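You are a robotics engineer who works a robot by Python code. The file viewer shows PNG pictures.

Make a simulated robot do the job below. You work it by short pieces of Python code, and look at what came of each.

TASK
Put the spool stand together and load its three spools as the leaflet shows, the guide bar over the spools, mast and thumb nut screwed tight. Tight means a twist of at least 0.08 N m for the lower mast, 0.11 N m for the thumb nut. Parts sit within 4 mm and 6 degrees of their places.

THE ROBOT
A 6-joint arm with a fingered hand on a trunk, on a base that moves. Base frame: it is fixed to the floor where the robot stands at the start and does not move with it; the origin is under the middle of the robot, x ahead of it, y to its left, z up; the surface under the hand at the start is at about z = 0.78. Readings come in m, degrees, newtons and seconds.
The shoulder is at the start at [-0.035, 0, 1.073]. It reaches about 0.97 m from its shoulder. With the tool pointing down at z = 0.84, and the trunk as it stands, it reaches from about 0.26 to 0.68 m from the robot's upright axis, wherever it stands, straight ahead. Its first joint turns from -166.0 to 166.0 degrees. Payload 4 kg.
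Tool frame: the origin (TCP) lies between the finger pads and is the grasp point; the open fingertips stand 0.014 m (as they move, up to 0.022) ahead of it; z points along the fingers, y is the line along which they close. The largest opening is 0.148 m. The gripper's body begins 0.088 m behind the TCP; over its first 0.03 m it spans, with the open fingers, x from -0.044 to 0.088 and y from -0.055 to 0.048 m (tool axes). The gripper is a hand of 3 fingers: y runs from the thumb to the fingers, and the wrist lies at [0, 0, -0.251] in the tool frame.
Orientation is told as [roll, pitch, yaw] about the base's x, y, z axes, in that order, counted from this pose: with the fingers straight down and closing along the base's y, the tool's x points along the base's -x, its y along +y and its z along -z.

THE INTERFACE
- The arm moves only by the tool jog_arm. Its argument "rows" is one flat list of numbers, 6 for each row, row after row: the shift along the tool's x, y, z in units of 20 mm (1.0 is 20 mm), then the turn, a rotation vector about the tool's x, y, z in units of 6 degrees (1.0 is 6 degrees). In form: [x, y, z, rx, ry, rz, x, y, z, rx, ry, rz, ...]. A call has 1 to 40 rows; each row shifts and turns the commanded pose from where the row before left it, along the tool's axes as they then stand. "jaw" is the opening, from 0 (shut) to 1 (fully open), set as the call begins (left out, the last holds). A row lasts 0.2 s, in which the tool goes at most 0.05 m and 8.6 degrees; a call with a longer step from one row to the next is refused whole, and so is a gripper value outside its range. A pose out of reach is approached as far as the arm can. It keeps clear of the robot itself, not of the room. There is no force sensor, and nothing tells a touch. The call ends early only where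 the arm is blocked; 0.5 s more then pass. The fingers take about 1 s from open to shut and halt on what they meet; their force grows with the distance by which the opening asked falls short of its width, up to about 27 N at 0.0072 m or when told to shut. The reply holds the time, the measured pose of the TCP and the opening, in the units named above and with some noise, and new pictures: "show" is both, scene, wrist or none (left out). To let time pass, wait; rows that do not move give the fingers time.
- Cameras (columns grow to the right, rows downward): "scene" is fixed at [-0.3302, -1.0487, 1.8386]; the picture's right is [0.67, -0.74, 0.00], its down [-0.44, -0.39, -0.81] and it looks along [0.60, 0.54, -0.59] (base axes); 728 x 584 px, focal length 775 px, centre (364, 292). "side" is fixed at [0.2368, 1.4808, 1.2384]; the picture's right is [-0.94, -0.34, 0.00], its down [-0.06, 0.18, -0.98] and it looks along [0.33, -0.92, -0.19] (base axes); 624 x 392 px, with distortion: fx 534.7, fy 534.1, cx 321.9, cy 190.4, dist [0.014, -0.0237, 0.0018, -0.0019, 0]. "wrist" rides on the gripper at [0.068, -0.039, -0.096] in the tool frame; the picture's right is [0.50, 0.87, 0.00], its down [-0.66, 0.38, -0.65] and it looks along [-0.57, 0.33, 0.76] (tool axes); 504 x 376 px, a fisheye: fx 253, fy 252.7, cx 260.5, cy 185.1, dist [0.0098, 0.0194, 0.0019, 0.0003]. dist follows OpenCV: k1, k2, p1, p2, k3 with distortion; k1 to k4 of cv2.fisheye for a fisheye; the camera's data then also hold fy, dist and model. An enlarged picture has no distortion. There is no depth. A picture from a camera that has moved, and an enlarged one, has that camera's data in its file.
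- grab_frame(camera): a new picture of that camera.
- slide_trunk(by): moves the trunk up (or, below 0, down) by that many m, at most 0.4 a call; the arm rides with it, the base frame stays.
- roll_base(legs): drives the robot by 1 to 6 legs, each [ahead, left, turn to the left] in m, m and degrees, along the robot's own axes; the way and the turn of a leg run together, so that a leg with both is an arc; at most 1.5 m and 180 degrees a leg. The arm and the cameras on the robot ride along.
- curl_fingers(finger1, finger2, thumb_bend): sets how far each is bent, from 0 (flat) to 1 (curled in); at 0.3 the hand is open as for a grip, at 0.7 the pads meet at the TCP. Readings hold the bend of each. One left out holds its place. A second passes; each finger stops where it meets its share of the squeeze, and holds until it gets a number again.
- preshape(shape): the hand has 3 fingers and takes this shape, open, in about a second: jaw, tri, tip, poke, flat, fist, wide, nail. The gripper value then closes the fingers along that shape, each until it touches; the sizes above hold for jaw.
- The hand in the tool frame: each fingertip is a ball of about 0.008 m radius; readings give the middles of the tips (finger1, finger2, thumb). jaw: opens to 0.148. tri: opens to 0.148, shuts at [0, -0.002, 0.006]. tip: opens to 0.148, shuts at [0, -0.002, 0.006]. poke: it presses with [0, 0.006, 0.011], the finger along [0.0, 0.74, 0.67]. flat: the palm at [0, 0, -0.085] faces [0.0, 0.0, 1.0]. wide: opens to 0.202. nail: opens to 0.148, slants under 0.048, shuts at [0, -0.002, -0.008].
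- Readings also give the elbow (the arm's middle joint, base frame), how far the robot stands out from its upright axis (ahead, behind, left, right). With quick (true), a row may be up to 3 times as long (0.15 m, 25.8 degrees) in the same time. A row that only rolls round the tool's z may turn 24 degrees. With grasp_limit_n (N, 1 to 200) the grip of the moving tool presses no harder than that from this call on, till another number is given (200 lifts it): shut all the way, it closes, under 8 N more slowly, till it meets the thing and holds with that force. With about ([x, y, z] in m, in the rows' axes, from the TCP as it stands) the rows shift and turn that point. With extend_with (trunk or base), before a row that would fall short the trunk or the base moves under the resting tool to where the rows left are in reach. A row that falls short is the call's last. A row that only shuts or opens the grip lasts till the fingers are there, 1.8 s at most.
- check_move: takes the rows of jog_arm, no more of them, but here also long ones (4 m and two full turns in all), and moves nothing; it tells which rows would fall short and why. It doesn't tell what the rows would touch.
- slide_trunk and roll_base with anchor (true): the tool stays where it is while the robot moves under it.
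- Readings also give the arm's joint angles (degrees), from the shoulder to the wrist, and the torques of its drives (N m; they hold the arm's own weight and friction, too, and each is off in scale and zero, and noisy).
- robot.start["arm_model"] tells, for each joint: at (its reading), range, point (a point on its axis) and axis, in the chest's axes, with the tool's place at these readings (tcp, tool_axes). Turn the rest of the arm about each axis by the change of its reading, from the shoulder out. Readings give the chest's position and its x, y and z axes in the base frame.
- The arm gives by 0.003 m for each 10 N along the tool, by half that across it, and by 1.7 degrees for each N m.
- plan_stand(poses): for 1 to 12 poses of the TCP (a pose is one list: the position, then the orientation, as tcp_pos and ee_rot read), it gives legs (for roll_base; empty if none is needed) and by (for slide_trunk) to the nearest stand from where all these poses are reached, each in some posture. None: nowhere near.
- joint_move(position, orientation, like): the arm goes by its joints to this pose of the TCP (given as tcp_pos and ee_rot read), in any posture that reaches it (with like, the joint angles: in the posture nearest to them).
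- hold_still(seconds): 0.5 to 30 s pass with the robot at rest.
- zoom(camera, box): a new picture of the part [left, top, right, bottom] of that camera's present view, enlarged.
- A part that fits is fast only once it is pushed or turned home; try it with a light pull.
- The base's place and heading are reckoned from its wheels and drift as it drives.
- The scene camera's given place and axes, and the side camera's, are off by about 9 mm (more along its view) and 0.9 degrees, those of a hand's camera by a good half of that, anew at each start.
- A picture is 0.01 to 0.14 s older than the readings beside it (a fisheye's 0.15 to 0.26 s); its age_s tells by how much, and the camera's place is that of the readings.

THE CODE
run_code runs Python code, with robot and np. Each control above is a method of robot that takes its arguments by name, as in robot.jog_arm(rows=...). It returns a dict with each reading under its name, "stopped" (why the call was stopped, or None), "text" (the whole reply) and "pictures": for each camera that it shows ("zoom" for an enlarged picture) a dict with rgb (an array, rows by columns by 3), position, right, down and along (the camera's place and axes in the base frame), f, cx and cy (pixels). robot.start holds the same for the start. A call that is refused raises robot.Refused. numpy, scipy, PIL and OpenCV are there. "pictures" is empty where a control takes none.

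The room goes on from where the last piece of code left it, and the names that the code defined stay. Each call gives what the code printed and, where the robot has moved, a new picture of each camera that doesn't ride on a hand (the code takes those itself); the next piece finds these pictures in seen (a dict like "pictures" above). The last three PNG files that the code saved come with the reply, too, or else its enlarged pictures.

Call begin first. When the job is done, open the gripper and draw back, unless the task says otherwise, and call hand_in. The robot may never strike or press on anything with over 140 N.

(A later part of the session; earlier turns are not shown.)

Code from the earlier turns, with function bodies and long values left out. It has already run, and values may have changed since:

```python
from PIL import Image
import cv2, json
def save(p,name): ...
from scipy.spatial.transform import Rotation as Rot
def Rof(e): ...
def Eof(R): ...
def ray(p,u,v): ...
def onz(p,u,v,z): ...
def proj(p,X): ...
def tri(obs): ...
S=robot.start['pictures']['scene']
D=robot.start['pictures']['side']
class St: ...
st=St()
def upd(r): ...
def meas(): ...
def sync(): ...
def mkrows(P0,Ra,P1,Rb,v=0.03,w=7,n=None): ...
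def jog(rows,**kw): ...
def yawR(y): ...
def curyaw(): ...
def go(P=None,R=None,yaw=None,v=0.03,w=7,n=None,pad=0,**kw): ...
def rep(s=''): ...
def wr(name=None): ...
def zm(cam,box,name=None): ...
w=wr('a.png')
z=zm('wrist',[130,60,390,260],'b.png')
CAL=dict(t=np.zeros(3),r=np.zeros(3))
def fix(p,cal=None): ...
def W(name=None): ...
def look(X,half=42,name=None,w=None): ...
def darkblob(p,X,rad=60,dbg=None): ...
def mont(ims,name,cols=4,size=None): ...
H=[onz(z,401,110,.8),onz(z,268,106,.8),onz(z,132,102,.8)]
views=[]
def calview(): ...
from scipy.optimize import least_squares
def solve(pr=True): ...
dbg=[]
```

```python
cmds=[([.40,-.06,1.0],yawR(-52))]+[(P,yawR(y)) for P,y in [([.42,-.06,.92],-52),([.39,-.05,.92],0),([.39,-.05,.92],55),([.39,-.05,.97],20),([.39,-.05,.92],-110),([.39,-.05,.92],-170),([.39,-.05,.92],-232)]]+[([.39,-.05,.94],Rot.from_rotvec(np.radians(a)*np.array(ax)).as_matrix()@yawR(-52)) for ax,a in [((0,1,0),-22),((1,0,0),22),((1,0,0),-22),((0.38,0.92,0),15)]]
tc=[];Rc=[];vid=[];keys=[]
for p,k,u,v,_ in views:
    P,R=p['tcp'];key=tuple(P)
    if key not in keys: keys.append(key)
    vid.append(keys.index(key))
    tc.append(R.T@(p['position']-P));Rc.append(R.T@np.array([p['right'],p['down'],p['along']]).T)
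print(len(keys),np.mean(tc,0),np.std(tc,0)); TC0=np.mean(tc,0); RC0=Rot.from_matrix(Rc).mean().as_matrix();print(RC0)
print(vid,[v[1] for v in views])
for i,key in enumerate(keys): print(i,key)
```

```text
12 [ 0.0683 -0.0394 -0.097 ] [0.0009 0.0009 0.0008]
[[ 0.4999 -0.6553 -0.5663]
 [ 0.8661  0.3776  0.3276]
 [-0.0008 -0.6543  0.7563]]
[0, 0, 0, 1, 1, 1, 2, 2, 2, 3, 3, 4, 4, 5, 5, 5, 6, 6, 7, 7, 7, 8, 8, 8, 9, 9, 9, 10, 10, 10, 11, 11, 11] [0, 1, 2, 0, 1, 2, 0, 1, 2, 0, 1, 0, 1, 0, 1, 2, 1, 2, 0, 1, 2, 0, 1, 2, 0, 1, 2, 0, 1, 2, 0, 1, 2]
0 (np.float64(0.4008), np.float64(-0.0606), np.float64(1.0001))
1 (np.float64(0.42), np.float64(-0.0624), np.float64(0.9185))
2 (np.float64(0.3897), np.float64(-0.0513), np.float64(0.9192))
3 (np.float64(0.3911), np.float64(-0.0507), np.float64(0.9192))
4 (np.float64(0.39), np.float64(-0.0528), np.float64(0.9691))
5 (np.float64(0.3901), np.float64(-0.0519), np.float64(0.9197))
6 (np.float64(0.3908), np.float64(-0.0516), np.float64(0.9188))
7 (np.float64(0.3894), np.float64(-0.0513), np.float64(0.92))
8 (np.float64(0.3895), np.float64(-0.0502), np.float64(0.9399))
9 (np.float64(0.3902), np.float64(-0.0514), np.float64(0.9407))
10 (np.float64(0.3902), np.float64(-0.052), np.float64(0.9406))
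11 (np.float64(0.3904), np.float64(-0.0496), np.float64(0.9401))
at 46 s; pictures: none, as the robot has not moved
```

```python
views=[v for i,v in enumerate(views) if i not in (26,27)];vid=[v for i,v in enumerate(vid) if i not in (26,27)]
for j in range(12):
    p=views[vid.index(j)][0];Pc,Rcm=cmds[j];C=np.array([p['right'],p['down'],p['along']]).T
    Rt=C@RC0.T;Pt=p['position']-Rt@TC0
    P,R=p['tcp']
    print(j,'cam-cmd',np.round((Pt-Pc)*1e3,1),np.round(np.degrees(Rot.from_matrix(Rt@Rcm.T).as_rotvec()),2),'read-cmd',np.round((P-Pc)*1e3,1),np.round(np.degrees(Rot.from_matrix(R@Rcm.T).as_rotvec()),2))
def bundle(mode):
    def res(x):
        cal=dict(t=x[:3],r=x[3:6]);out=[]
        c=x[6:9];dv=np.array([x[9],x[10],0]);
        for (p,k,u,v,_),j in zip(views,vid):
            q=dict(p)
            if mode!='cam':
                P,R=cmds[j] if mode=='cmd' else p['tcp']
                q['position']=np.array(P)+R@TC0;q['right'],q['down'],q['along']=(R@RC0).T
            q=fix(q,cal);X=c+dv*(1-k);d=ray(q,u,v);e=X-q['position'];out+=list((e-d*(d@e))*1000)
        return np.r_[out,x[:3]/0.005*0.3,x[3:6]/0.01*0.3]
    s=least_squares(res,np.r_[np.zeros(6),H[1],.038,.085],x_scale=0.001)
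    print(mode,'rms',np.sqrt(np.mean(s.fun[:-6]**2)),'t',s.x[:3]*1000,'r',np.degrees(s.x[3:6]),s.x[6:],np.hypot(*s.x[9:]))
    return s
for m in('cam','cmd','read'): s=bundle(m)
```

```text
0 cam-cmd [ 0.4 -1.5  0.4] [ 0.14  0.14 -0.06] read-cmd [ 0.8 -0.6  0.1] [ 0.1  0.2 -0.1]
1 cam-cmd [ 0.1 -1.7 -1.1] [ 0.1   0.15 -0.01] read-cmd [ 0.  -2.4 -1.5] [ 0.1  0.2 -0.1]
2 cam-cmd [-2.1 -0.5 -0.9] [-0.05 -0.03 -0.36] read-cmd [-0.3 -1.3 -0.8] [-0.  -0.2 -0.3]
3 cam-cmd [ 1.2 -1.1 -0.9] [-0.   -0.1   0.03] read-cmd [ 1.1 -0.7 -0.8] [0.14 0.02 0.  ]
4 cam-cmd [ 0.6 -1.4 -1.8] [-0.36  0.22  0.12] read-cmd [ 0.  -2.8 -0.9] [-0.29  0.21  0.1 ]
5 cam-cmd [-1.6 -0.4  0.5] [0.27 0.15 0.11] read-cmd [ 0.1 -1.9 -0.3] [0.29 0.21 0.2 ]
6 cam-cmd [-0.9 -1.5 -0.8] [-0.12  0.3  -0.05] read-cmd [ 0.8 -1.6 -1.2] [-0.15  0.28  0.  ]
7 cam-cmd [-1.  -0.2 -1.6] [-0.02  0.08 -0.06] read-cmd [-0.6 -1.3  0. ] [-0.06  0.08  0.  ]
8 cam-cmd [-0.6 -0.4  0.2] [-0.2   0.25  0.03] read-cmd [-0.5 -0.2 -0.1] [-0.26  0.25 -0.  ]
9 cam-cmd [0.7 0.1 0.6] [-0.26 -0.03 -0.33] read-cmd [ 0.2 -1.4  0.7] [-0.17 -0.06 -0.4 ]
10 cam-cmd [ 0.6 -2.2 -0.3] [-0.01  0.09 -0.33] read-cmd [ 0.2 -2.   0.6] [-0.03  0.14 -0.36]
11 cam-cmd [1.4 0.1 1.7] [-0.12 -0.31 -0.14] read-cmd [0.4 0.4 0.1] [-0.07 -0.16 -0.17]
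cam rms 0.48256666008436266 t [-4.2241  2.9999 -5.2469] r [0.4231 0.4987 0.2991] [ 0.4036 -0.0521  0.7973  0.0381  0.0858] 0.09390615458563085
cmd rms 0.529453996642294 t [-6.4126  3.5381 -4.5265] r [ 0.3734  1.1705 -0.0837] [ 0.4038 -0.051   0.8005  0.0365  0.0852] 0.09269367913190937
read rms 0.3398530763932296 t [-3.3414  1.8501 -2.8297] r [0.0848 0.3373 0.1296] [ 0.4038 -0.0526  0.8011  0.037   0.0837] 0.09152633411088487
at 46 s; pictures: none, as the robot has not moved
```

```python
def toolpose(p,wt=0.55):
    C=np.array([p['right'],p['down'],p['along']]).T;U,_,Vt=np.linalg.svd(C);C=U@Vt
    Rt=C@RC0.T;Pt=p['position']-Rt@TC0;P,R=p['tcp']
    Rm=Rt@Rot.from_rotvec(Rot.from_matrix(Rt.T@R).as_rotvec()*0.45).as_matrix()
    return Pt*(1-wt)+P*wt,Rm
def fix(p,cal=None,dP=np.zeros(3),dr=np.zeros(3),pose=None):
    cal=cal or CAL; p=p.get('raw',p)
    P,R=pose or toolpose(p); P=P+dP;R=Rot.from_rotvec(dr).as_matrix()@R
    q=dict(p);C=R@RC0
    q['position']=P+R@TC0+C@cal['t'];q['right'],q['down'],q['along']=(C@Rot.from_rotvec(cal['r']).as_matrix()).T
    q['raw']=p;q['P']=P;q['R']=R
    return q
def bundle2():
    nv=max(vid)+1; tp=[toolpose(v[0]) for v in views]
    def res(x):
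        cal=dict(t=x[:3],r=x[3:6]);out=[]
        c=x[6:9];dv=np.array([x[9],x[10],0]);N=x[11:].reshape(nv,6)
        for (p,k,u,v,_),j,t in zip(views,vid,tp):
            q=fix(p,cal,N[j,:3],N[j,3:],t);X=c+dv*(1-k);d=ray(q,u,v);e=X-q['position'];out+=list((e-d*(d@e))/0.00008)
        return np.r_[out,x[:3]/0.004,x[3:6]/0.007,N[:,:3].ravel()/0.0004,N[:,3:].ravel()/0.001]
    s=least_squares(res,np.r_[np.zeros(6),H[1],.038,.085,np.zeros(nv*6)],x_scale=0.001)
    cov=np.linalg.inv(s.jac.T@s.jac)
    n=len(views)*3
    print('rms',np.sqrt(np.mean(s.fun[:n]**2)),np.sqrt(np.mean(s.fun[n+6:n+6+3*nv]**2)),np.sqrt(np.mean(s.fun[n+6+3*nv:]**2)),'t',s.x[:3]*1000,'r',np.degrees(s.x[3:6]),s.x[6:11],np.hypot(*s.x[9:11]),'\nsd',np.sqrt(np.diag(cov))[:11]*1000)
    print('tool frame cam',TC0+RC0@s.x[:3])
    return s
s=bundle2()
print([round(max(v[4])/v[0]['f']*np.linalg.norm(v[0]['position']-H[v[1]])*1000,2) for v in views if v[1]==1])
```

```text
rms 0.30151971334546096 0.6815812768450831 0.3035686081647085 t [-4.5624  2.0023 -3.3024] r [0.1484 0.5604 0.3485] [ 0.4037 -0.0524  0.8002  0.0374  0.0842] 0.09208341556866569 
sd [0.3689 0.5142 0.7855 1.2955 2.0897 2.32   0.1516 0.1439 0.9318 0.3111 0.4395]
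tool frame cam [ 0.0666 -0.0437 -0.1009]
[np.float64(10.31), np.float64(10.06), np.float64(9.28), np.float64(9.57), np.float64(9.69), np.float64(9.6), np.float64(9.88), np.float64(9.88), np.float64(10.06), np.float64(9.24), np.float64(9.75), np.float64(9.05)]
at 46 s; pictures: none, as the robot has not moved
```

```python
CAL=dict(t=s.x[:3].copy(),r=s.x[3:6].copy())
c=s.x[6:9];dv=np.array([s.x[9],s.x[10],0]);H=[c+dv,c.copy(),c-dv]
def hold(t=0.5): return upd(robot.hold_still(seconds=t))
def ortho(p,c,z,half=0.1,n=800,ang=0):
    # top view: image up = +x (turned by ang), image left = +y
    a=np.radians(ang);ex=np.array([np.cos(a),np.sin(a),0]);ey=np.array([-np.sin(a),np.cos(a),0])
    g=(np.arange(n)-(n-1)/2)/n*2*half
    X=np.array([c[0],c[1],z])-g[:,None,None]*ex-g[None,:,None]*ey
    uv=projN(p,X.reshape(-1,3)).reshape(n,n,2).astype(np.float32)
    return cv2.remap(np.asarray(p['rgb']).astype(np.uint8),uv[...,0],uv[...,1],cv2.INTER_CUBIC)
def projN(p,X):
    d=np.asarray(X,float)-p['position'];c=np.stack([d@p['right'],d@p['down'],d@p['along']],-1)
    if p.get('model')=='fisheye':
        rr=np.hypot(c[:,0],c[:,1])+1e-12; th=np.arctan2(rr,c[:,2]); k=p['dist']
        td=th*(1+k[0]*th**2+k[1]*th**4+k[2]*th**6+k[3]*th**8); x,y=c[:,0]/rr*td,c[:,1]/rr*td
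    else: x,y=c[:,0]/c[:,2],c[:,1]/c[:,2]
    return np.stack([p['cx']+p['f']*x,p['cy']+p.get('fy',p['f'])*y],-1)
V={}
go([.39,-.05,1.02],yaw=-52)
go([.55,-.27,1.02],yaw=-52);hold();rep()
V['m1']=W('a.png')
V['m1a']=look([.56,-.33,.85],60,'b.png')
V['m1b']=look([.59,-.2,.83],50,'c.png')
```

```text
P [ 0.5505 -0.27    1.0198] E [-0.1, 0.0, -52.2] err mm [ 0.5 -0.  -0.2] deg [0.1 0.  0.2] op 0.1478 tq [2.93, -22.41, -0.68, -5.94, -0.02, -0.03, -0.02] j [26.4, 37.9, 0.0, 54.8, 4.3, 78.6, -64.7]
at 49 s; pictures: scene, side, a.png, b.png, c.png
```

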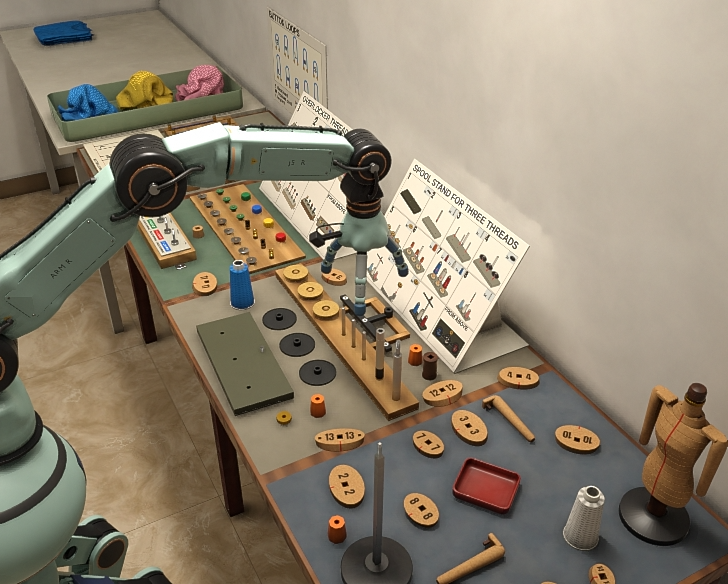

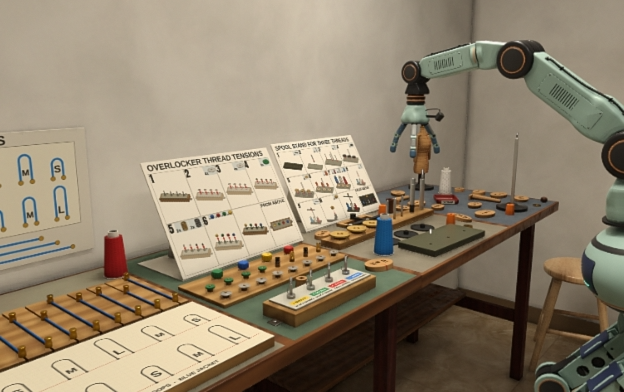

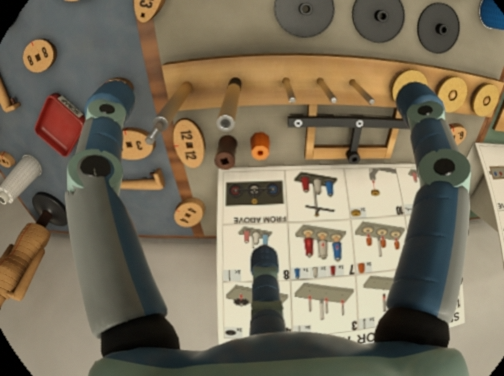

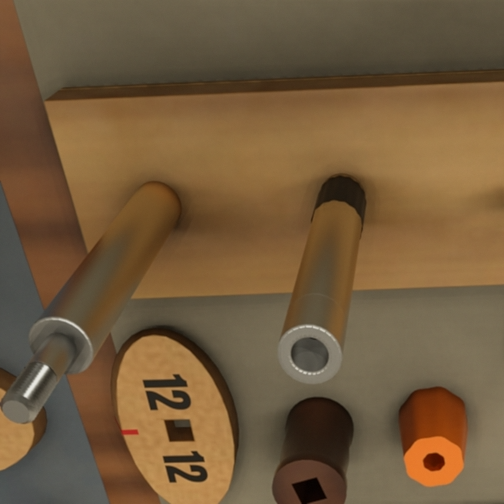

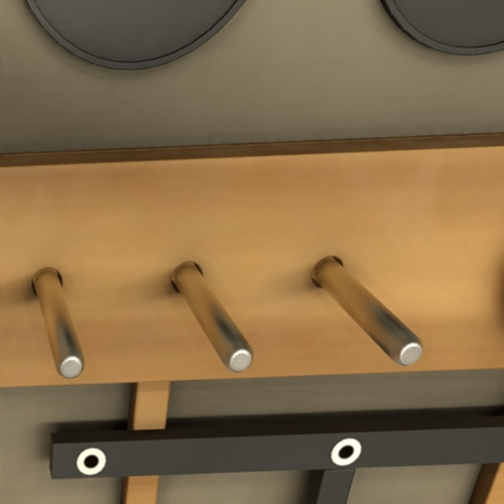

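```python
p=zm('wrist',[215,160,345,255]); Image.fromarray(np.rot90(p['rgb'],2).copy()).save('c.png')
go([.56,-.28,1.0],yaw=-142);hold();rep()
V['m2']=W()
V['m2a']=look([.56,-.33,.86],60,'a.png')
V['m2b']=look([.60,-.2,.83],50,'b.png')
```

```text
P [ 0.5615 -0.2814  0.9993] E [0.1, -0.2, -142.2] err mm [ 1.5 -1.4 -0.7] deg [-0.1 -0.2  0.2] op 0.1478 tq [2.93, -22.87, -0.69, -6.24, 0.02, 0.01, -0.07] j [26.7, 41.7, 0.0, 50.9, 4.2, 78.8, 24.9]
at 53 s; pictures: scene, side, c.png, a.png, b.png
```

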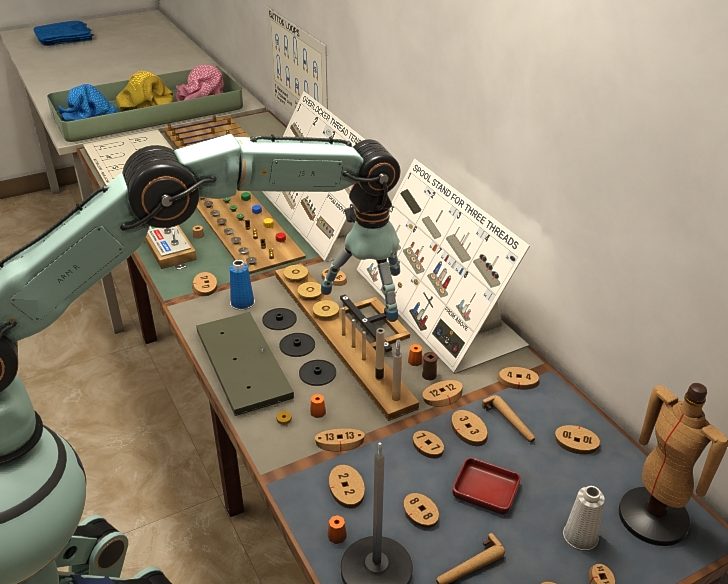

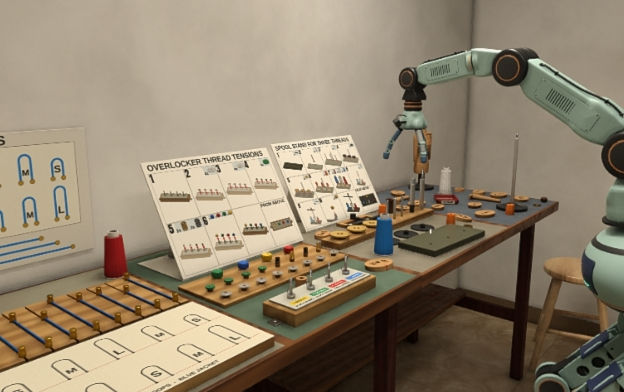

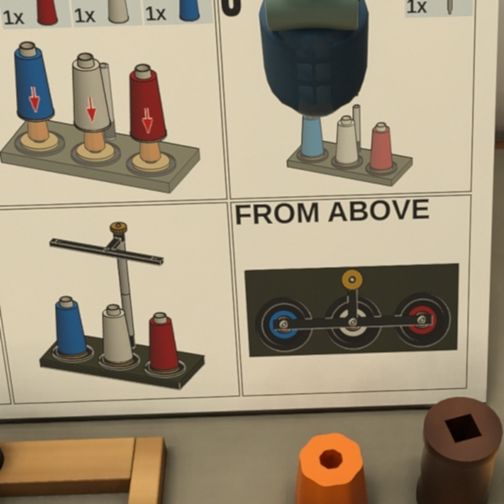

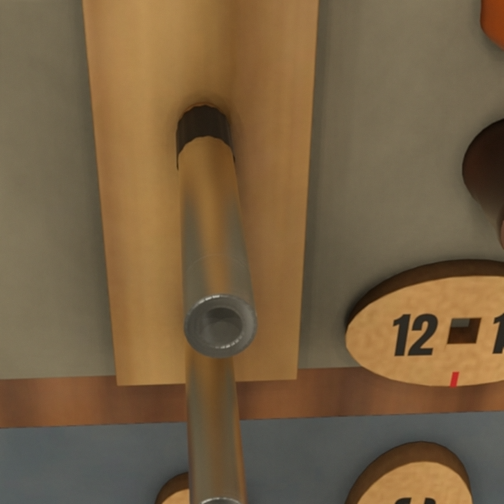

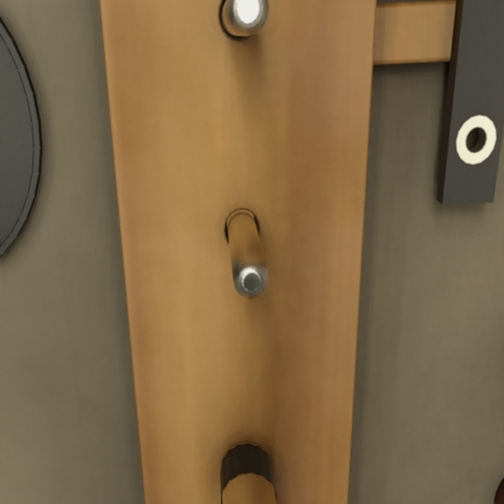

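```python
def T(*a):
    X,e=tri([(V[a[i]] if isinstance(a[i],str) else a[i],a[i+1],a[i+2]) for i in range(0,len(a),3)]); print(X,np.round(e,1).tolist()); return X
print('lm top');LMt=T('m1a',310,354,'m2a',220,326)
print('p3 top');P3t=T('m1b',70,367,'m2b',251,281)
print('p2 top');P2t=T('m1b',239,359,'m2b',248,10)
print('p3 hole');P3h=T('m1b',47,282,'m2b',242,227)
print('p2 hole');P2h=T('m1b',187,276,'m2b',240,18)
print('bar eye');BE=T('m1b',91,461,'m2b',476,139)
print('p1 top',onz(V['m1b'],409,353,P3t[2]),'hole',onz(V['m1b'],328,271,P3h[2]))
print('bar mid',onz(V['m1b'],346,452,BE[2]))
def circ(p,c,r,im,col=(255,0,0),n=48,ax=None):
    t=np.linspace(0,2*np.pi,n+1);X=np.stack([np.cos(t)*r,np.sin(t)*r,0*t],-1)
    if ax is not None: X=X@ax.T
    uv=projN(p,np.array(c)+X); cv2.polylines(im,[np.round(uv*16).astype(np.int32)],False,col,1,cv2.LINE_AA,4)
def dist(p,u1,v1,u2,v2,z): return np.linalg.norm(onz(p,u1,v1,z)-onz(p,u2,v2,z))*1000
print('lm od',dist(V['m1a'],279,354,342,354,LMt[2]),'id',dist(V['m1a'],291,354,329,354,LMt[2]),'pin',dist(V['m2b'],234,278,268,278,P3t[2]-.002),'rack hole',dist(V['m2b'],224,227,260,227,P3h[2]))
ims=[]
for k in('m1a','m2a'):
    im=np.asarray(V[k]['rgb']).copy()
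    for zz in(LMt[2],P3h[2],P3h[2]+.02): circ(V[k],[LMt[0],LMt[1],zz],.008,im)
    ims.append(im)
mont(ims,'a.png')
z1=zm('scene',[360,315,420,410],'b.png')
print(robot.check_move(rows=[x for r_ in mkrows(st.P,st.R,np.array([.72,-.2,.84]),st.R,n=3) for x in r_])['text'])
print(robot.plan_stand(poses=[[.72,-.2,.84,0,0,-52],[.70,.08,.84,0,0,-52],[.40,-.05,1.12,0,0,-52],[.35,-.24,.80,0,0,-52],[.66,-.32,.9,0,0,-52]])['text'])
```

```text
lm top
[ 0.5577 -0.309   0.9192] [[-1.0, 1.3], [-1.2, -1.5]]
p3 top
[ 0.58   -0.2481  0.8687] [[-1.1, 1.0], [-1.1, -1.5]]
p2 top
[ 0.5954 -0.2057  0.8682] [[-1.7, 1.3], [-1.8, -2.8]]
p3 hole
[ 0.5802 -0.2478  0.7967] [[-0.9, 0.9], [-0.9, -1.3]]
p2 hole
[ 0.5954 -0.2058  0.798 ] [[-2.7, 2.2], [-2.7, -4.1]]
bar eye
[ 0.6448 -0.2523  0.8001] [[-0.8, 0.7], [-0.8, -1.3]]
p1 top [ 0.6105 -0.1629  0.8687] hole [ 0.6113 -0.162   0.7967]
bar mid [ 0.6765 -0.165   0.8001]
lm od 15.635970964849884 id 9.431110883694911 pin 7.606893057453816 rack hole 10.141951711018763
would fall short: row 2, 3 (row 2: the arm is stretched; short by 0.036 m and 0.0 degrees; no clear posture reaches the last pose from here; it does with the base 0.2 m ahead and 0.0 to the left; it does with the tool turned by [-4.0, -30.0, 0.0] degrees about the base axes; with extend_with the robot looks for a place from which the rows are in reach)
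fingertips at the last pose, as now bent (base frame): [[0.801, -0.191, 0.834], [0.689, -0.278, 0.834], [0.669, -0.137, 0.834]]
legs: [[0.225, 0.0, 0.0]]
by: 0.0
at 53 s; pictures: scene, side, a.png, b.png
```

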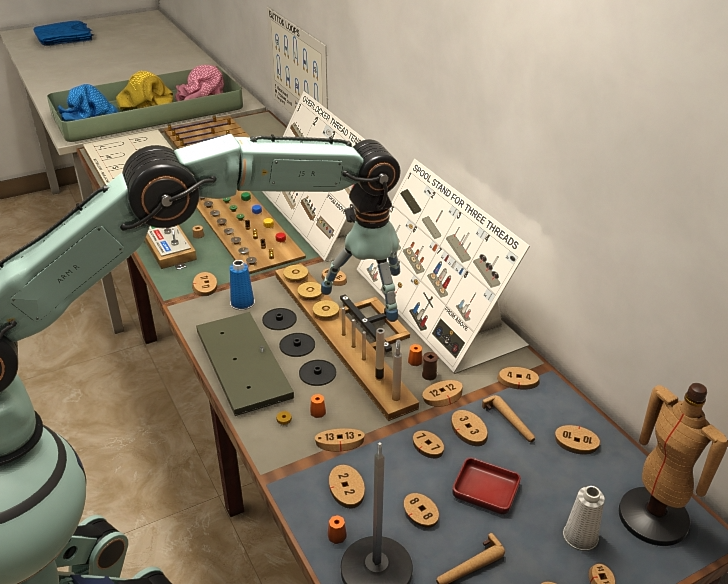

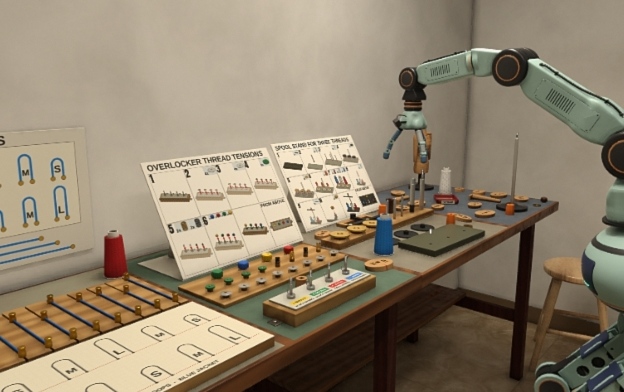

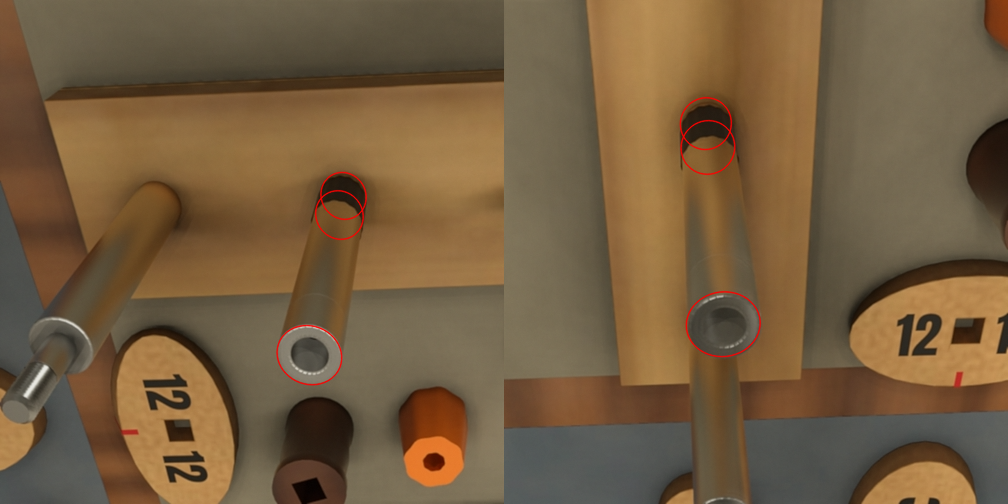

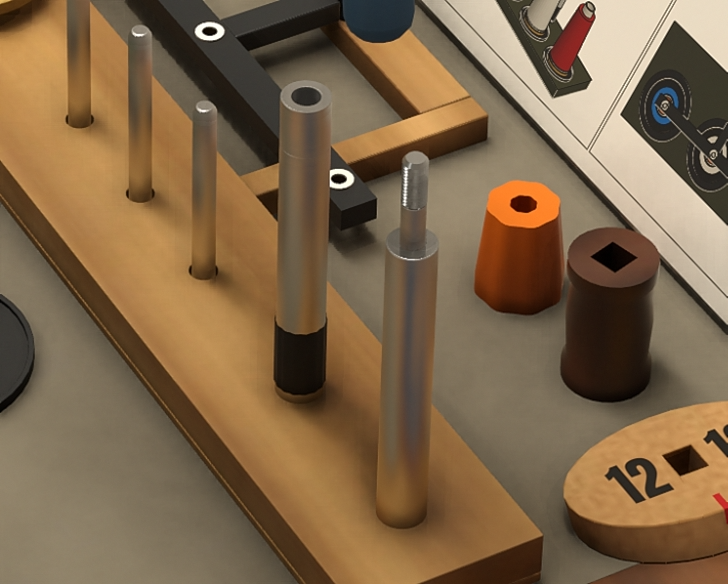

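```python
go([.42,-.1,1.0],yaw=-52);
ims=[];ims2=[]
def tips(): return np.array(st.r['fingertips'])
def jaw(j,n=1,**kw): return jog([[0]*6]*n,jaw=float(j),**kw)
for sh in('jaw','tri','tip','nail'):
    upd(robot.preshape(shape=sh))
    for j in(0.5,0.3,0.11,0.0):
        jaw(j,3);print(sh,j,st.r['opening'],st.r['bend'],tips().tolist())
        if j in(0.11,):
            u,v=proj(D,st.P+[0,0,.04]);ims.append(zm('side',[u-45,v-35,u+45,v+35]));ims2.append(W())
upd(robot.preshape(shape='jaw'))
mont(ims,'a.png',cols=2);mont(ims2,'b.png',cols=2)
```

```text
jaw 0.5 0.0739 [0.5, 0.5, 0.5] [[0.0383, 0.0222, 0.0056], [-0.0395, 0.0221, 0.0066], [0.0, -0.0456, 0.0062]]
jaw 0.3 0.0442 [0.59, 0.58, 0.58] [[0.025, 0.0152, 0.0057], [-0.0266, 0.0146, 0.0058], [0.0005, -0.0298, 0.0057]]
jaw 0.11 0.017 [0.71, 0.71, 0.66] [[0.0078, 0.0036, 0.0034], [-0.0089, 0.0034, 0.0029], [-0.0002, -0.0121, 0.0038]]
jaw 0.0 0.0 [0.71, 0.71, 0.7] [[0.0057, 0.0035, 0.0051], [-0.0047, 0.0031, 0.0065], [0.0001, -0.0053, 0.0047]]
tri 0.5 0.0736 [0.5, 0.51, 0.5] [[0.0386, 0.0222, 0.0066], [-0.0379, 0.0217, 0.0053], [0.0002, -0.046, 0.0063]]
tri 0.3 0.0426 [0.58, 0.58, 0.59] [[0.0258, 0.015, 0.005], [-0.026, 0.0151, 0.0054], [-0.0008, -0.0304, 0.0055]]
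tri 0.11 0.0154 [0.66, 0.66, 0.66] [[0.0147, 0.0084, 0.0059], [-0.0147, 0.0084, 0.0059], [-0.0002, -0.0159, 0.0058]]
tri 0.0 0.0001 [0.71, 0.71, 0.7] [[0.0048, 0.0038, 0.0052], [-0.0043, 0.0034, 0.0061], [-0.0001, -0.0054, 0.0059]]
tip 0.5 0.074 [0.5, 0.5, 0.5] [[0.0381, 0.0226, 0.0056], [-0.0388, 0.0214, 0.0061], [-0.0002, -0.0463, 0.006]]
tip 0.3 0.0423 [0.59, 0.59, 0.58] [[0.0252, 0.0141, 0.0062], [-0.025, 0.0139, 0.0056], [0.0001, -0.0298, 0.0054]]
tip 0.11 0.0171 [0.66, 0.66, 0.66] [[0.0135, 0.0081, 0.0059], [-0.0139, 0.008, 0.0049], [0.0001, -0.0161, 0.0058]]
tip 0.0 0.0 [0.7, 0.71, 0.7] [[0.005, 0.0041, 0.0059], [-0.0047, 0.004, 0.0054], [0.0, -0.0047, 0.0055]]
nail 0.5 0.0737 [0.5, 0.5, 0.5] [[0.0393, 0.0215, 0.0058], [-0.0391, 0.0232, 0.006], [-0.0003, -0.0451, 0.006]]
nail 0.3 0.0471 [0.62, 0.62, 0.5] [[0.0266, 0.0143, -0.0077], [-0.026, 0.0157, -0.0085], [0.0004, -0.03, -0.0075]]
nail 0.11 0.0157 [0.71, 0.71, 0.59] [[0.0141, 0.008, -0.0083], [-0.0144, 0.0085, -0.0083], [-0.0001, -0.0169, -0.0079]]
nail 0.0 0.0002 [0.75, 0.75, 0.83] [[0.0056, 0.0043, -0.0081], [-0.0063, 0.0042, -0.0084], [0.0, -0.0046, -0.0089]]
at 87 s; pictures: scene, side, a.png, b.png
```

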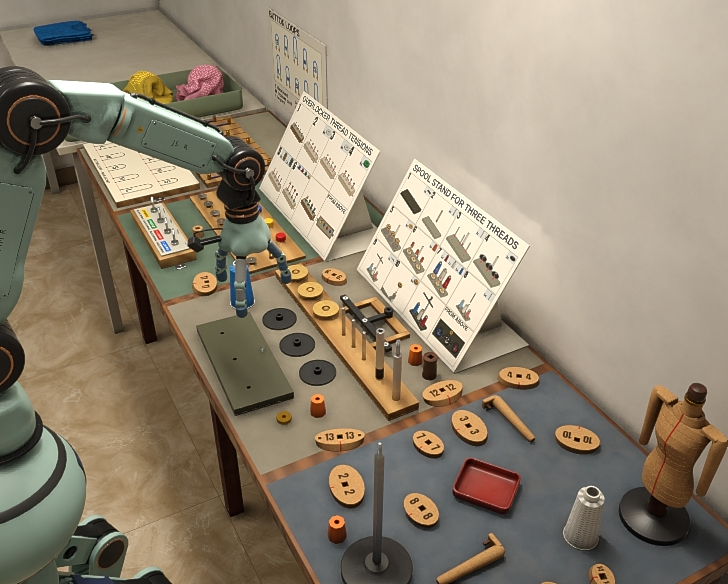

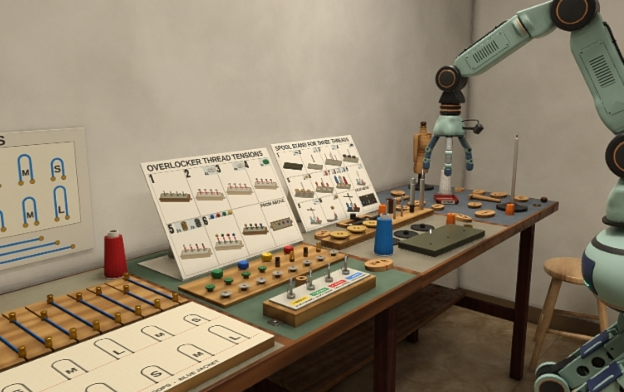

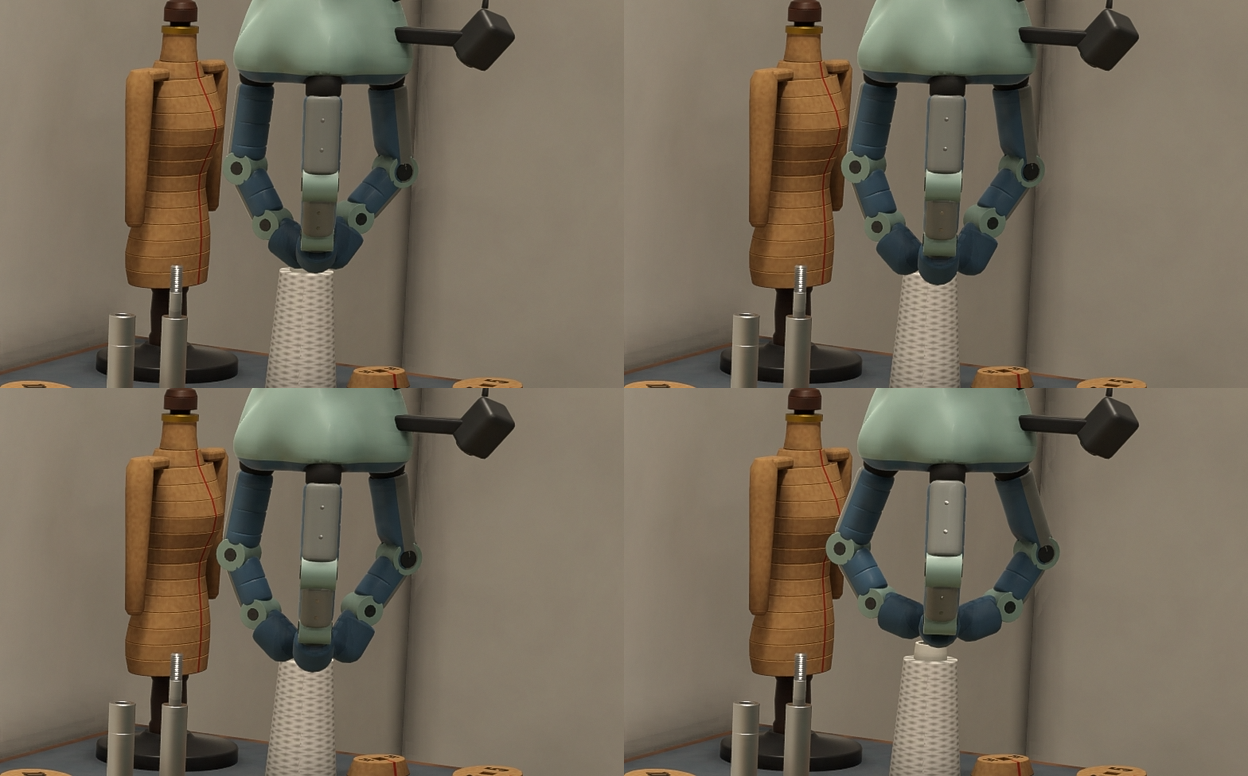

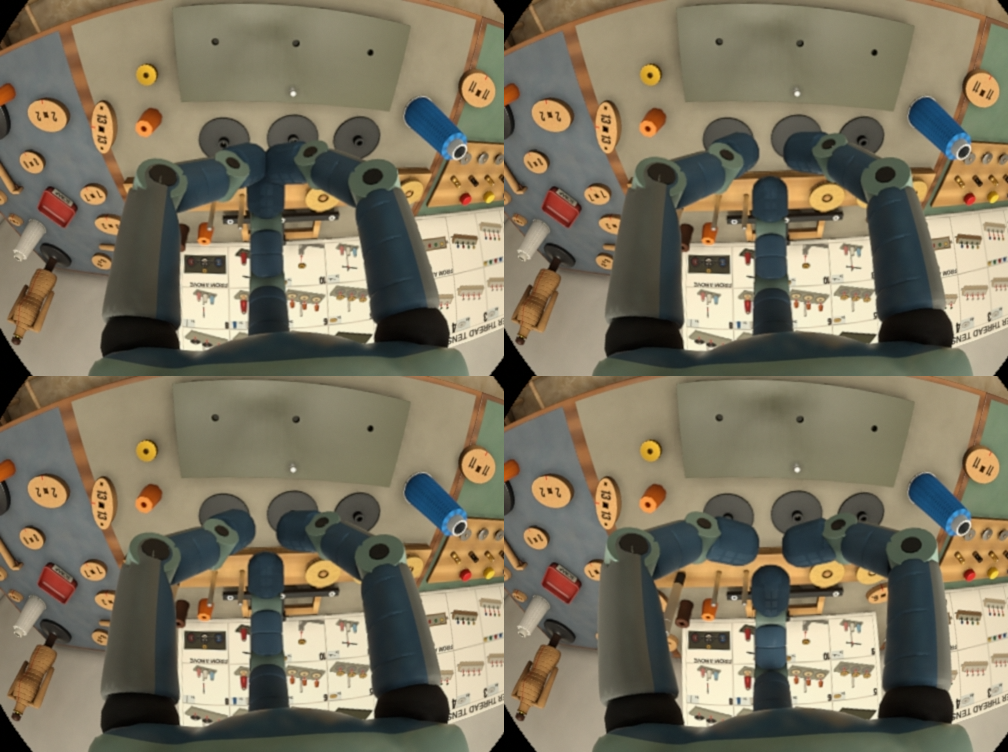

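```python
upd(robot.preshape(shape='tri'))
SD=np.array([.45,-.073,.812]);ims=[]
for i,y in enumerate([-52,-172,60]):
    go([.45,-.073,.89],yaw=y);hold();rep()
    V['s%d'%i]=look(SD,36);ims.append(V['s%d'%i])
mont(ims,'a.png',cols=3)
u,v=proj(D,[.45,-.073,.81]);zm('side',[u-60,v-30,u+40,v+30],'b.png')
```

```text
P [ 0.4505 -0.0757  0.892 ] E [0.0, -0.1, -52.3] err mm [ 0.5 -2.7  2. ] deg [ 0.  -0.1  0.3] op 0.1476 tq [1.84, -17.34, -0.65, -4.42, 0.01, 0.04, -0.04] j [9.0, 22.1, 0.0, 105.7, 2.0, 42.7, -48.1]
 P [ 0.4507 -0.0735  0.8901] E [0.1, -0.2, -172.2] err mm [ 0.7 -0.5  0.1] deg [-0.1 -0.2  0.2] op 0.1476 tq [1.7, -17.1, -0.67, -4.62, 0.02, -0.02, -0.07] j [8.9, 22.4, 0.0, 105.5, 1.9, 42.7, 72.1]
 P [ 0.4505 -0.0737  0.8902] E [0.1, 0.1, 59.7] err mm [ 0.5 -0.7  0.2] deg [-0.1  0.1  0.3] op 0.1476 tq [1.77, -17.19, -0.64, -4.61, -0.02, -0.03, -0.01] j [9.0, 22.3, 0.0, 105.6, 2.1, 42.6, -160.1]
at 102 s; pictures: scene, side, a.png, b.png
```

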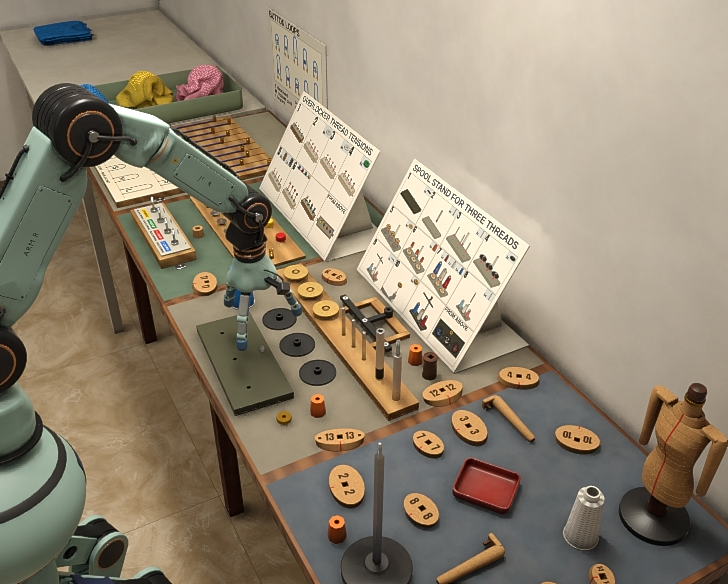

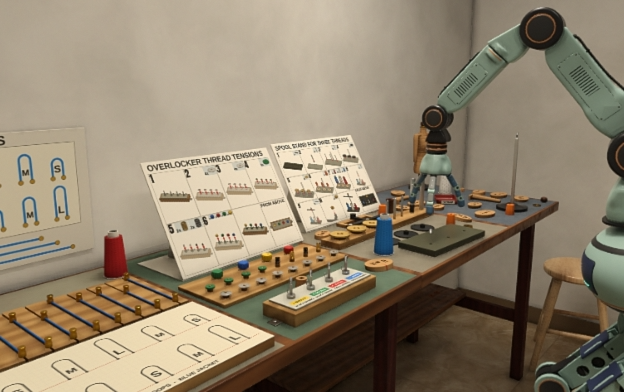

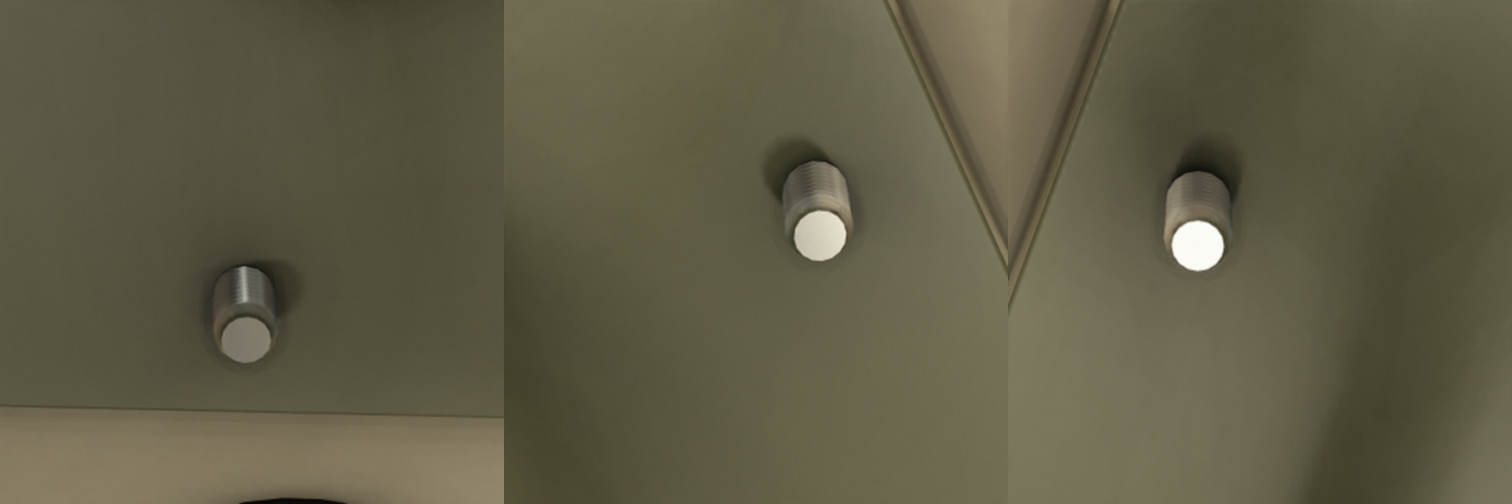

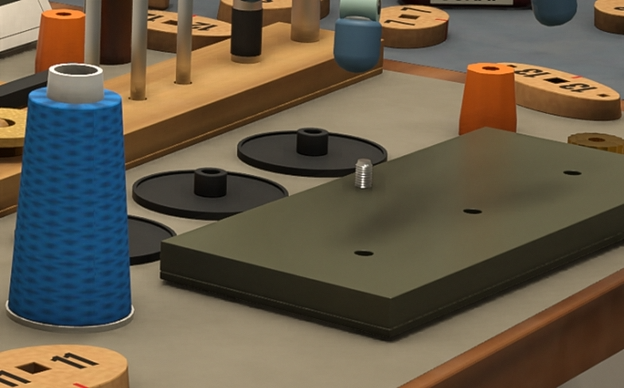

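```python
SD=T('s0',246,339.5,'s1',820-504,235.5,'s2',1198-1008,245.5)
print('stud d',dist(V['s0'],212,315,278,315,SD[2]-.003), np.linalg.norm((SD-H[1])[:2]))
def est():
    w=W(); return w['P'],w['R']
def fine(P,yaw=None,tol=0.0005,it=3,**kw):
    # go there and null the steady error
    P=np.array(P,float); go(P+st.off,yaw=yaw,**kw); hold(0.5)
    for i in range(it):
        e=P-est()[0]
        if np.linalg.norm(e)<tol*1.6: break
        go(st.P+e*0.8); hold(0.5)
    e=P-est()[0]; print('fine err',np.round(e*1e3,1),'cmd-off',np.round((st.P-P)*1e3,1),'it',i)
st.off=np.zeros(3)
go([.45,-.1,.99],yaw=40,jaw=0.3)
go([LMt[0],LMt[1],.99]);fine([LMt[0],LMt[1],.955]);rep()
V['g1']=look(LMt,50,'a.png');W('b.png')
```

```text
[ 0.4576 -0.0764  0.8139] [[1.4, -2.1], [-0.8, 3.4], [-4.0, -1.0]]
stud d 8.058702338616733 0.05892726721037092
fine err [ 0.5  0.1 -0.7] cmd-off [ 0.8  0.9 -0.4] it 2
 P [ 0.557  -0.3085  0.9551] E [-0.1, 0.1, 39.6] err mm [-1.5 -0.4  0.5] deg [0.1 0.1 0.4] op 0.044 tq [3.13, -23.25, -0.76, -6.18, -0.02, 0.02, -0.04] j [28.8, 45.5, 0.0, 51.5, 4.8, 74.6, -159.4]
at 109 s; pictures: scene, side, a.png, b.png
```

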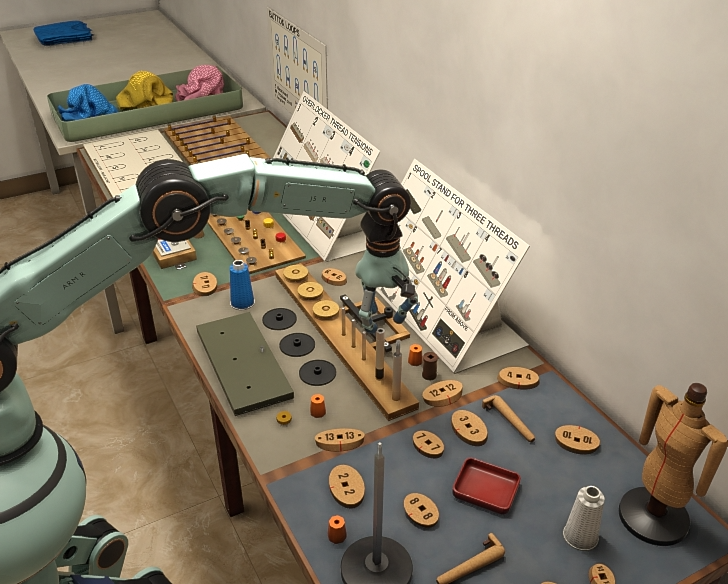

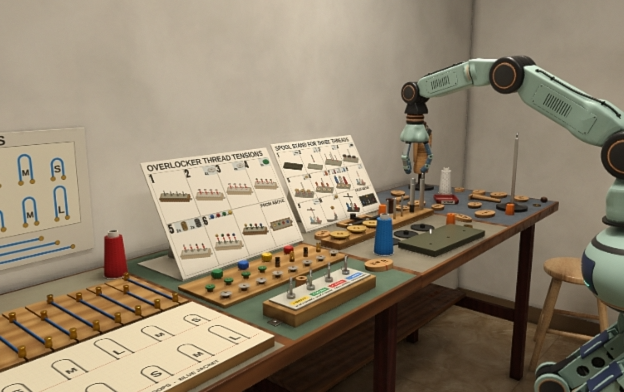

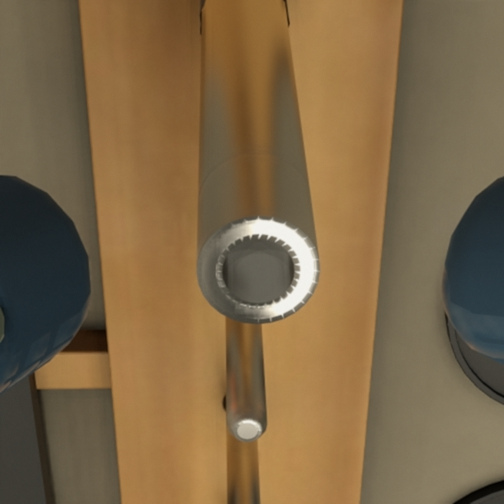

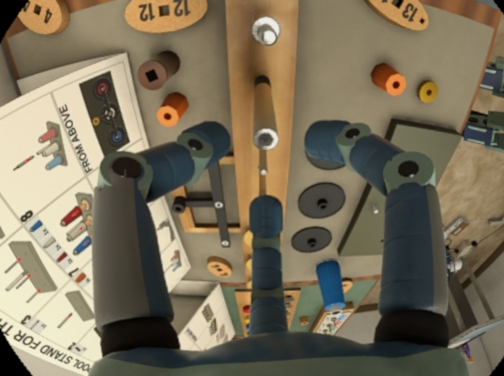

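```python
LMt=T('m1a',310,354,'m2a',220,326,'g1',258,270)
fine([LMt[0],LMt[1],.907],v=0.015)
jaw(0.17,2);jaw(0,4,grasp_limit_n=12);rep();print(tips())
W('a.png')
P=st.P.copy()
go(P+[0,0,.012],v=0.004);rep()
go(P+[0,0,.045],v=0.008);hold();rep();print(tips())
W('b.png');zm('scene',[340,280,430,400],'c.png')
```

```text
[ 0.5573 -0.3086  0.9201] [[-0.4, 1.1], [-3.4, -0.6], [-3.8, -0.2]]
fine err [-0.1  0.  -0.2] cmd-off [1.4 1.9 0.1] it 1
 P [ 0.5573 -0.3083  0.9074] E [0.0, 0.1, 39.7] err mm [-1.4 -1.6  0.3] deg [-0.   0.1  0.3] op 0.0113 tq [3.21, -24.11, -0.61, -6.42, -0.05, 0.0, -0.02] j [28.4, 47.6, 0.0, 55.3, 4.9, 68.6, -159.5]
[[ 0.0116  0.0072  0.006 ]
 [-0.0108  0.0077  0.006 ]
 [-0.0004 -0.0129  0.0054]]
 P [ 0.5587 -0.3095  0.9187] E [-0.1, 0.0, 39.7] err mm [-0.  -2.8 -0.4] deg [0.1 0.  0.3] op 0.0113 tq [3.33, -23.82, -0.67, -6.57, -0.03, 0.06, -0.05] j [28.5, 47.1, 0.0, 54.3, 4.8, 70.0, -159.5]
 P [ 0.5581 -0.3105  0.9527] E [0.0, 0.1, 39.7] err mm [-0.6 -3.8  0.6] deg [-0.   0.1  0.3] op 0.0113 tq [3.2, -23.72, -0.62, -6.49, -0.04, -0.04, -0.03] j [28.8, 45.6, 0.0, 51.6, 4.8, 74.3, -159.4]
[[ 0.0116  0.0072  0.006 ]
 [-0.0109  0.0067  0.006 ]
 [ 0.     -0.0118  0.0057]]
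at 118 s; pictures: scene, side, a.png, b.png, c.png
```

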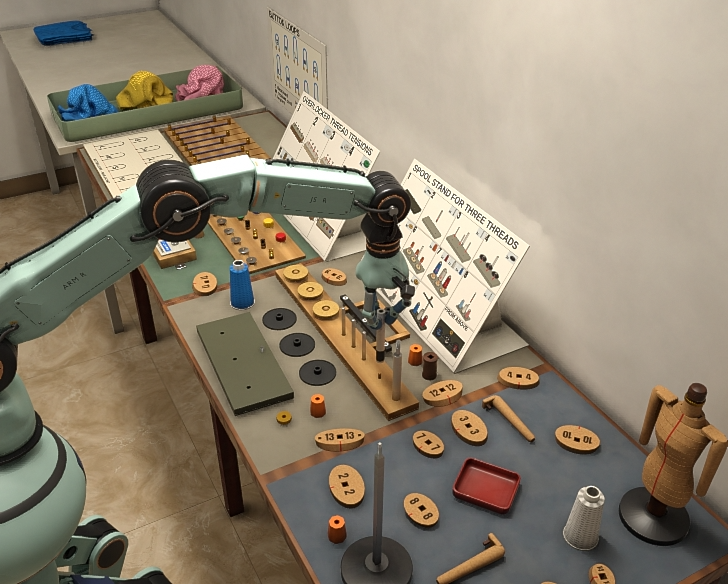

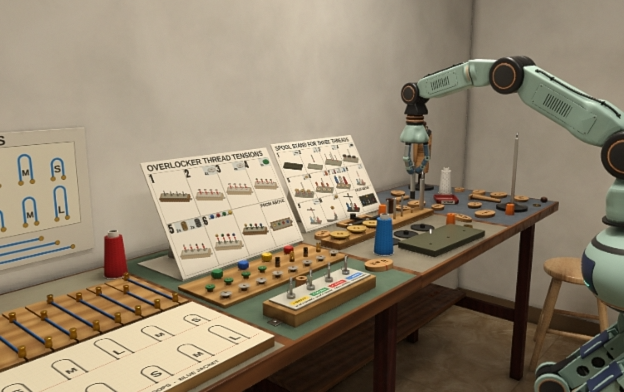

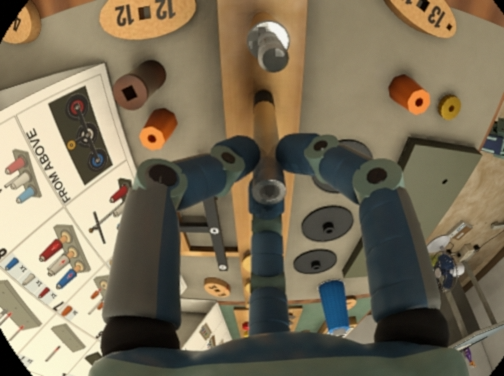

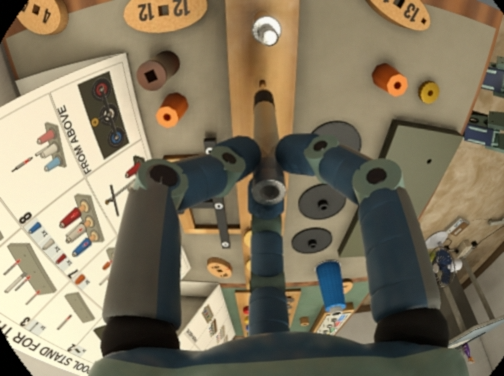

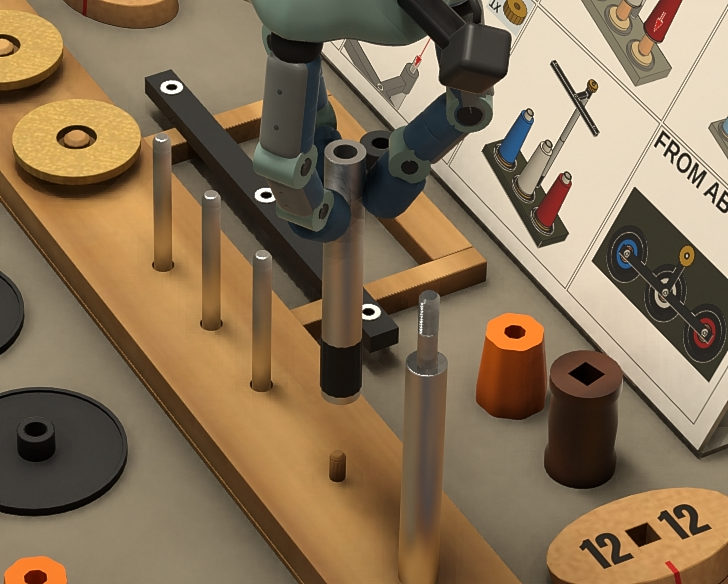

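```python
go([st.P[0],st.P[1],.985])
go([SD[0],SD[1],.97],yaw=65)
fine([SD[0],SD[1],.930],v=0.01);rep()
def ext(cam,X,half=None,name=None):
    C=S if cam=='scene' else D
    u,v=proj(C,X)+EO[cam]; h=half or (60 if cam=='scene' else 52)
    return zm(cam,[u-h,v-h*(584/728 if cam=='scene' else 392/624),u+h,v+h*(584/728 if cam=='scene' else 392/624)],name)
EO=dict(scene=np.zeros(2),side=np.zeros(2))
a=ext('scene',SD+[0,0,.04],name='a.png');b=ext('side',SD+[0,0,.04],name='b.png');V['k']=look(SD+[0,0,.01],42,'c.png')
```

```text
fine err [-0.  -0.1  0.5] cmd-off [-0.6  1.2  0.3] it 1
 P [ 0.4576 -0.0773  0.9301] E [0.1, 0.0, 64.5] err mm [ 0.6 -2.2 -0.2] deg [-0.1 -0.   0.5] op 0.0114 tq [1.8, -16.88, -0.71, -5.44, -0.03, 0.0, -0.03] j [9.3, 19.5, 0.0, 102.5, 1.9, 48.6, -165.0]
at 124 s; pictures: scene, side, a.png, b.png, c.png
```

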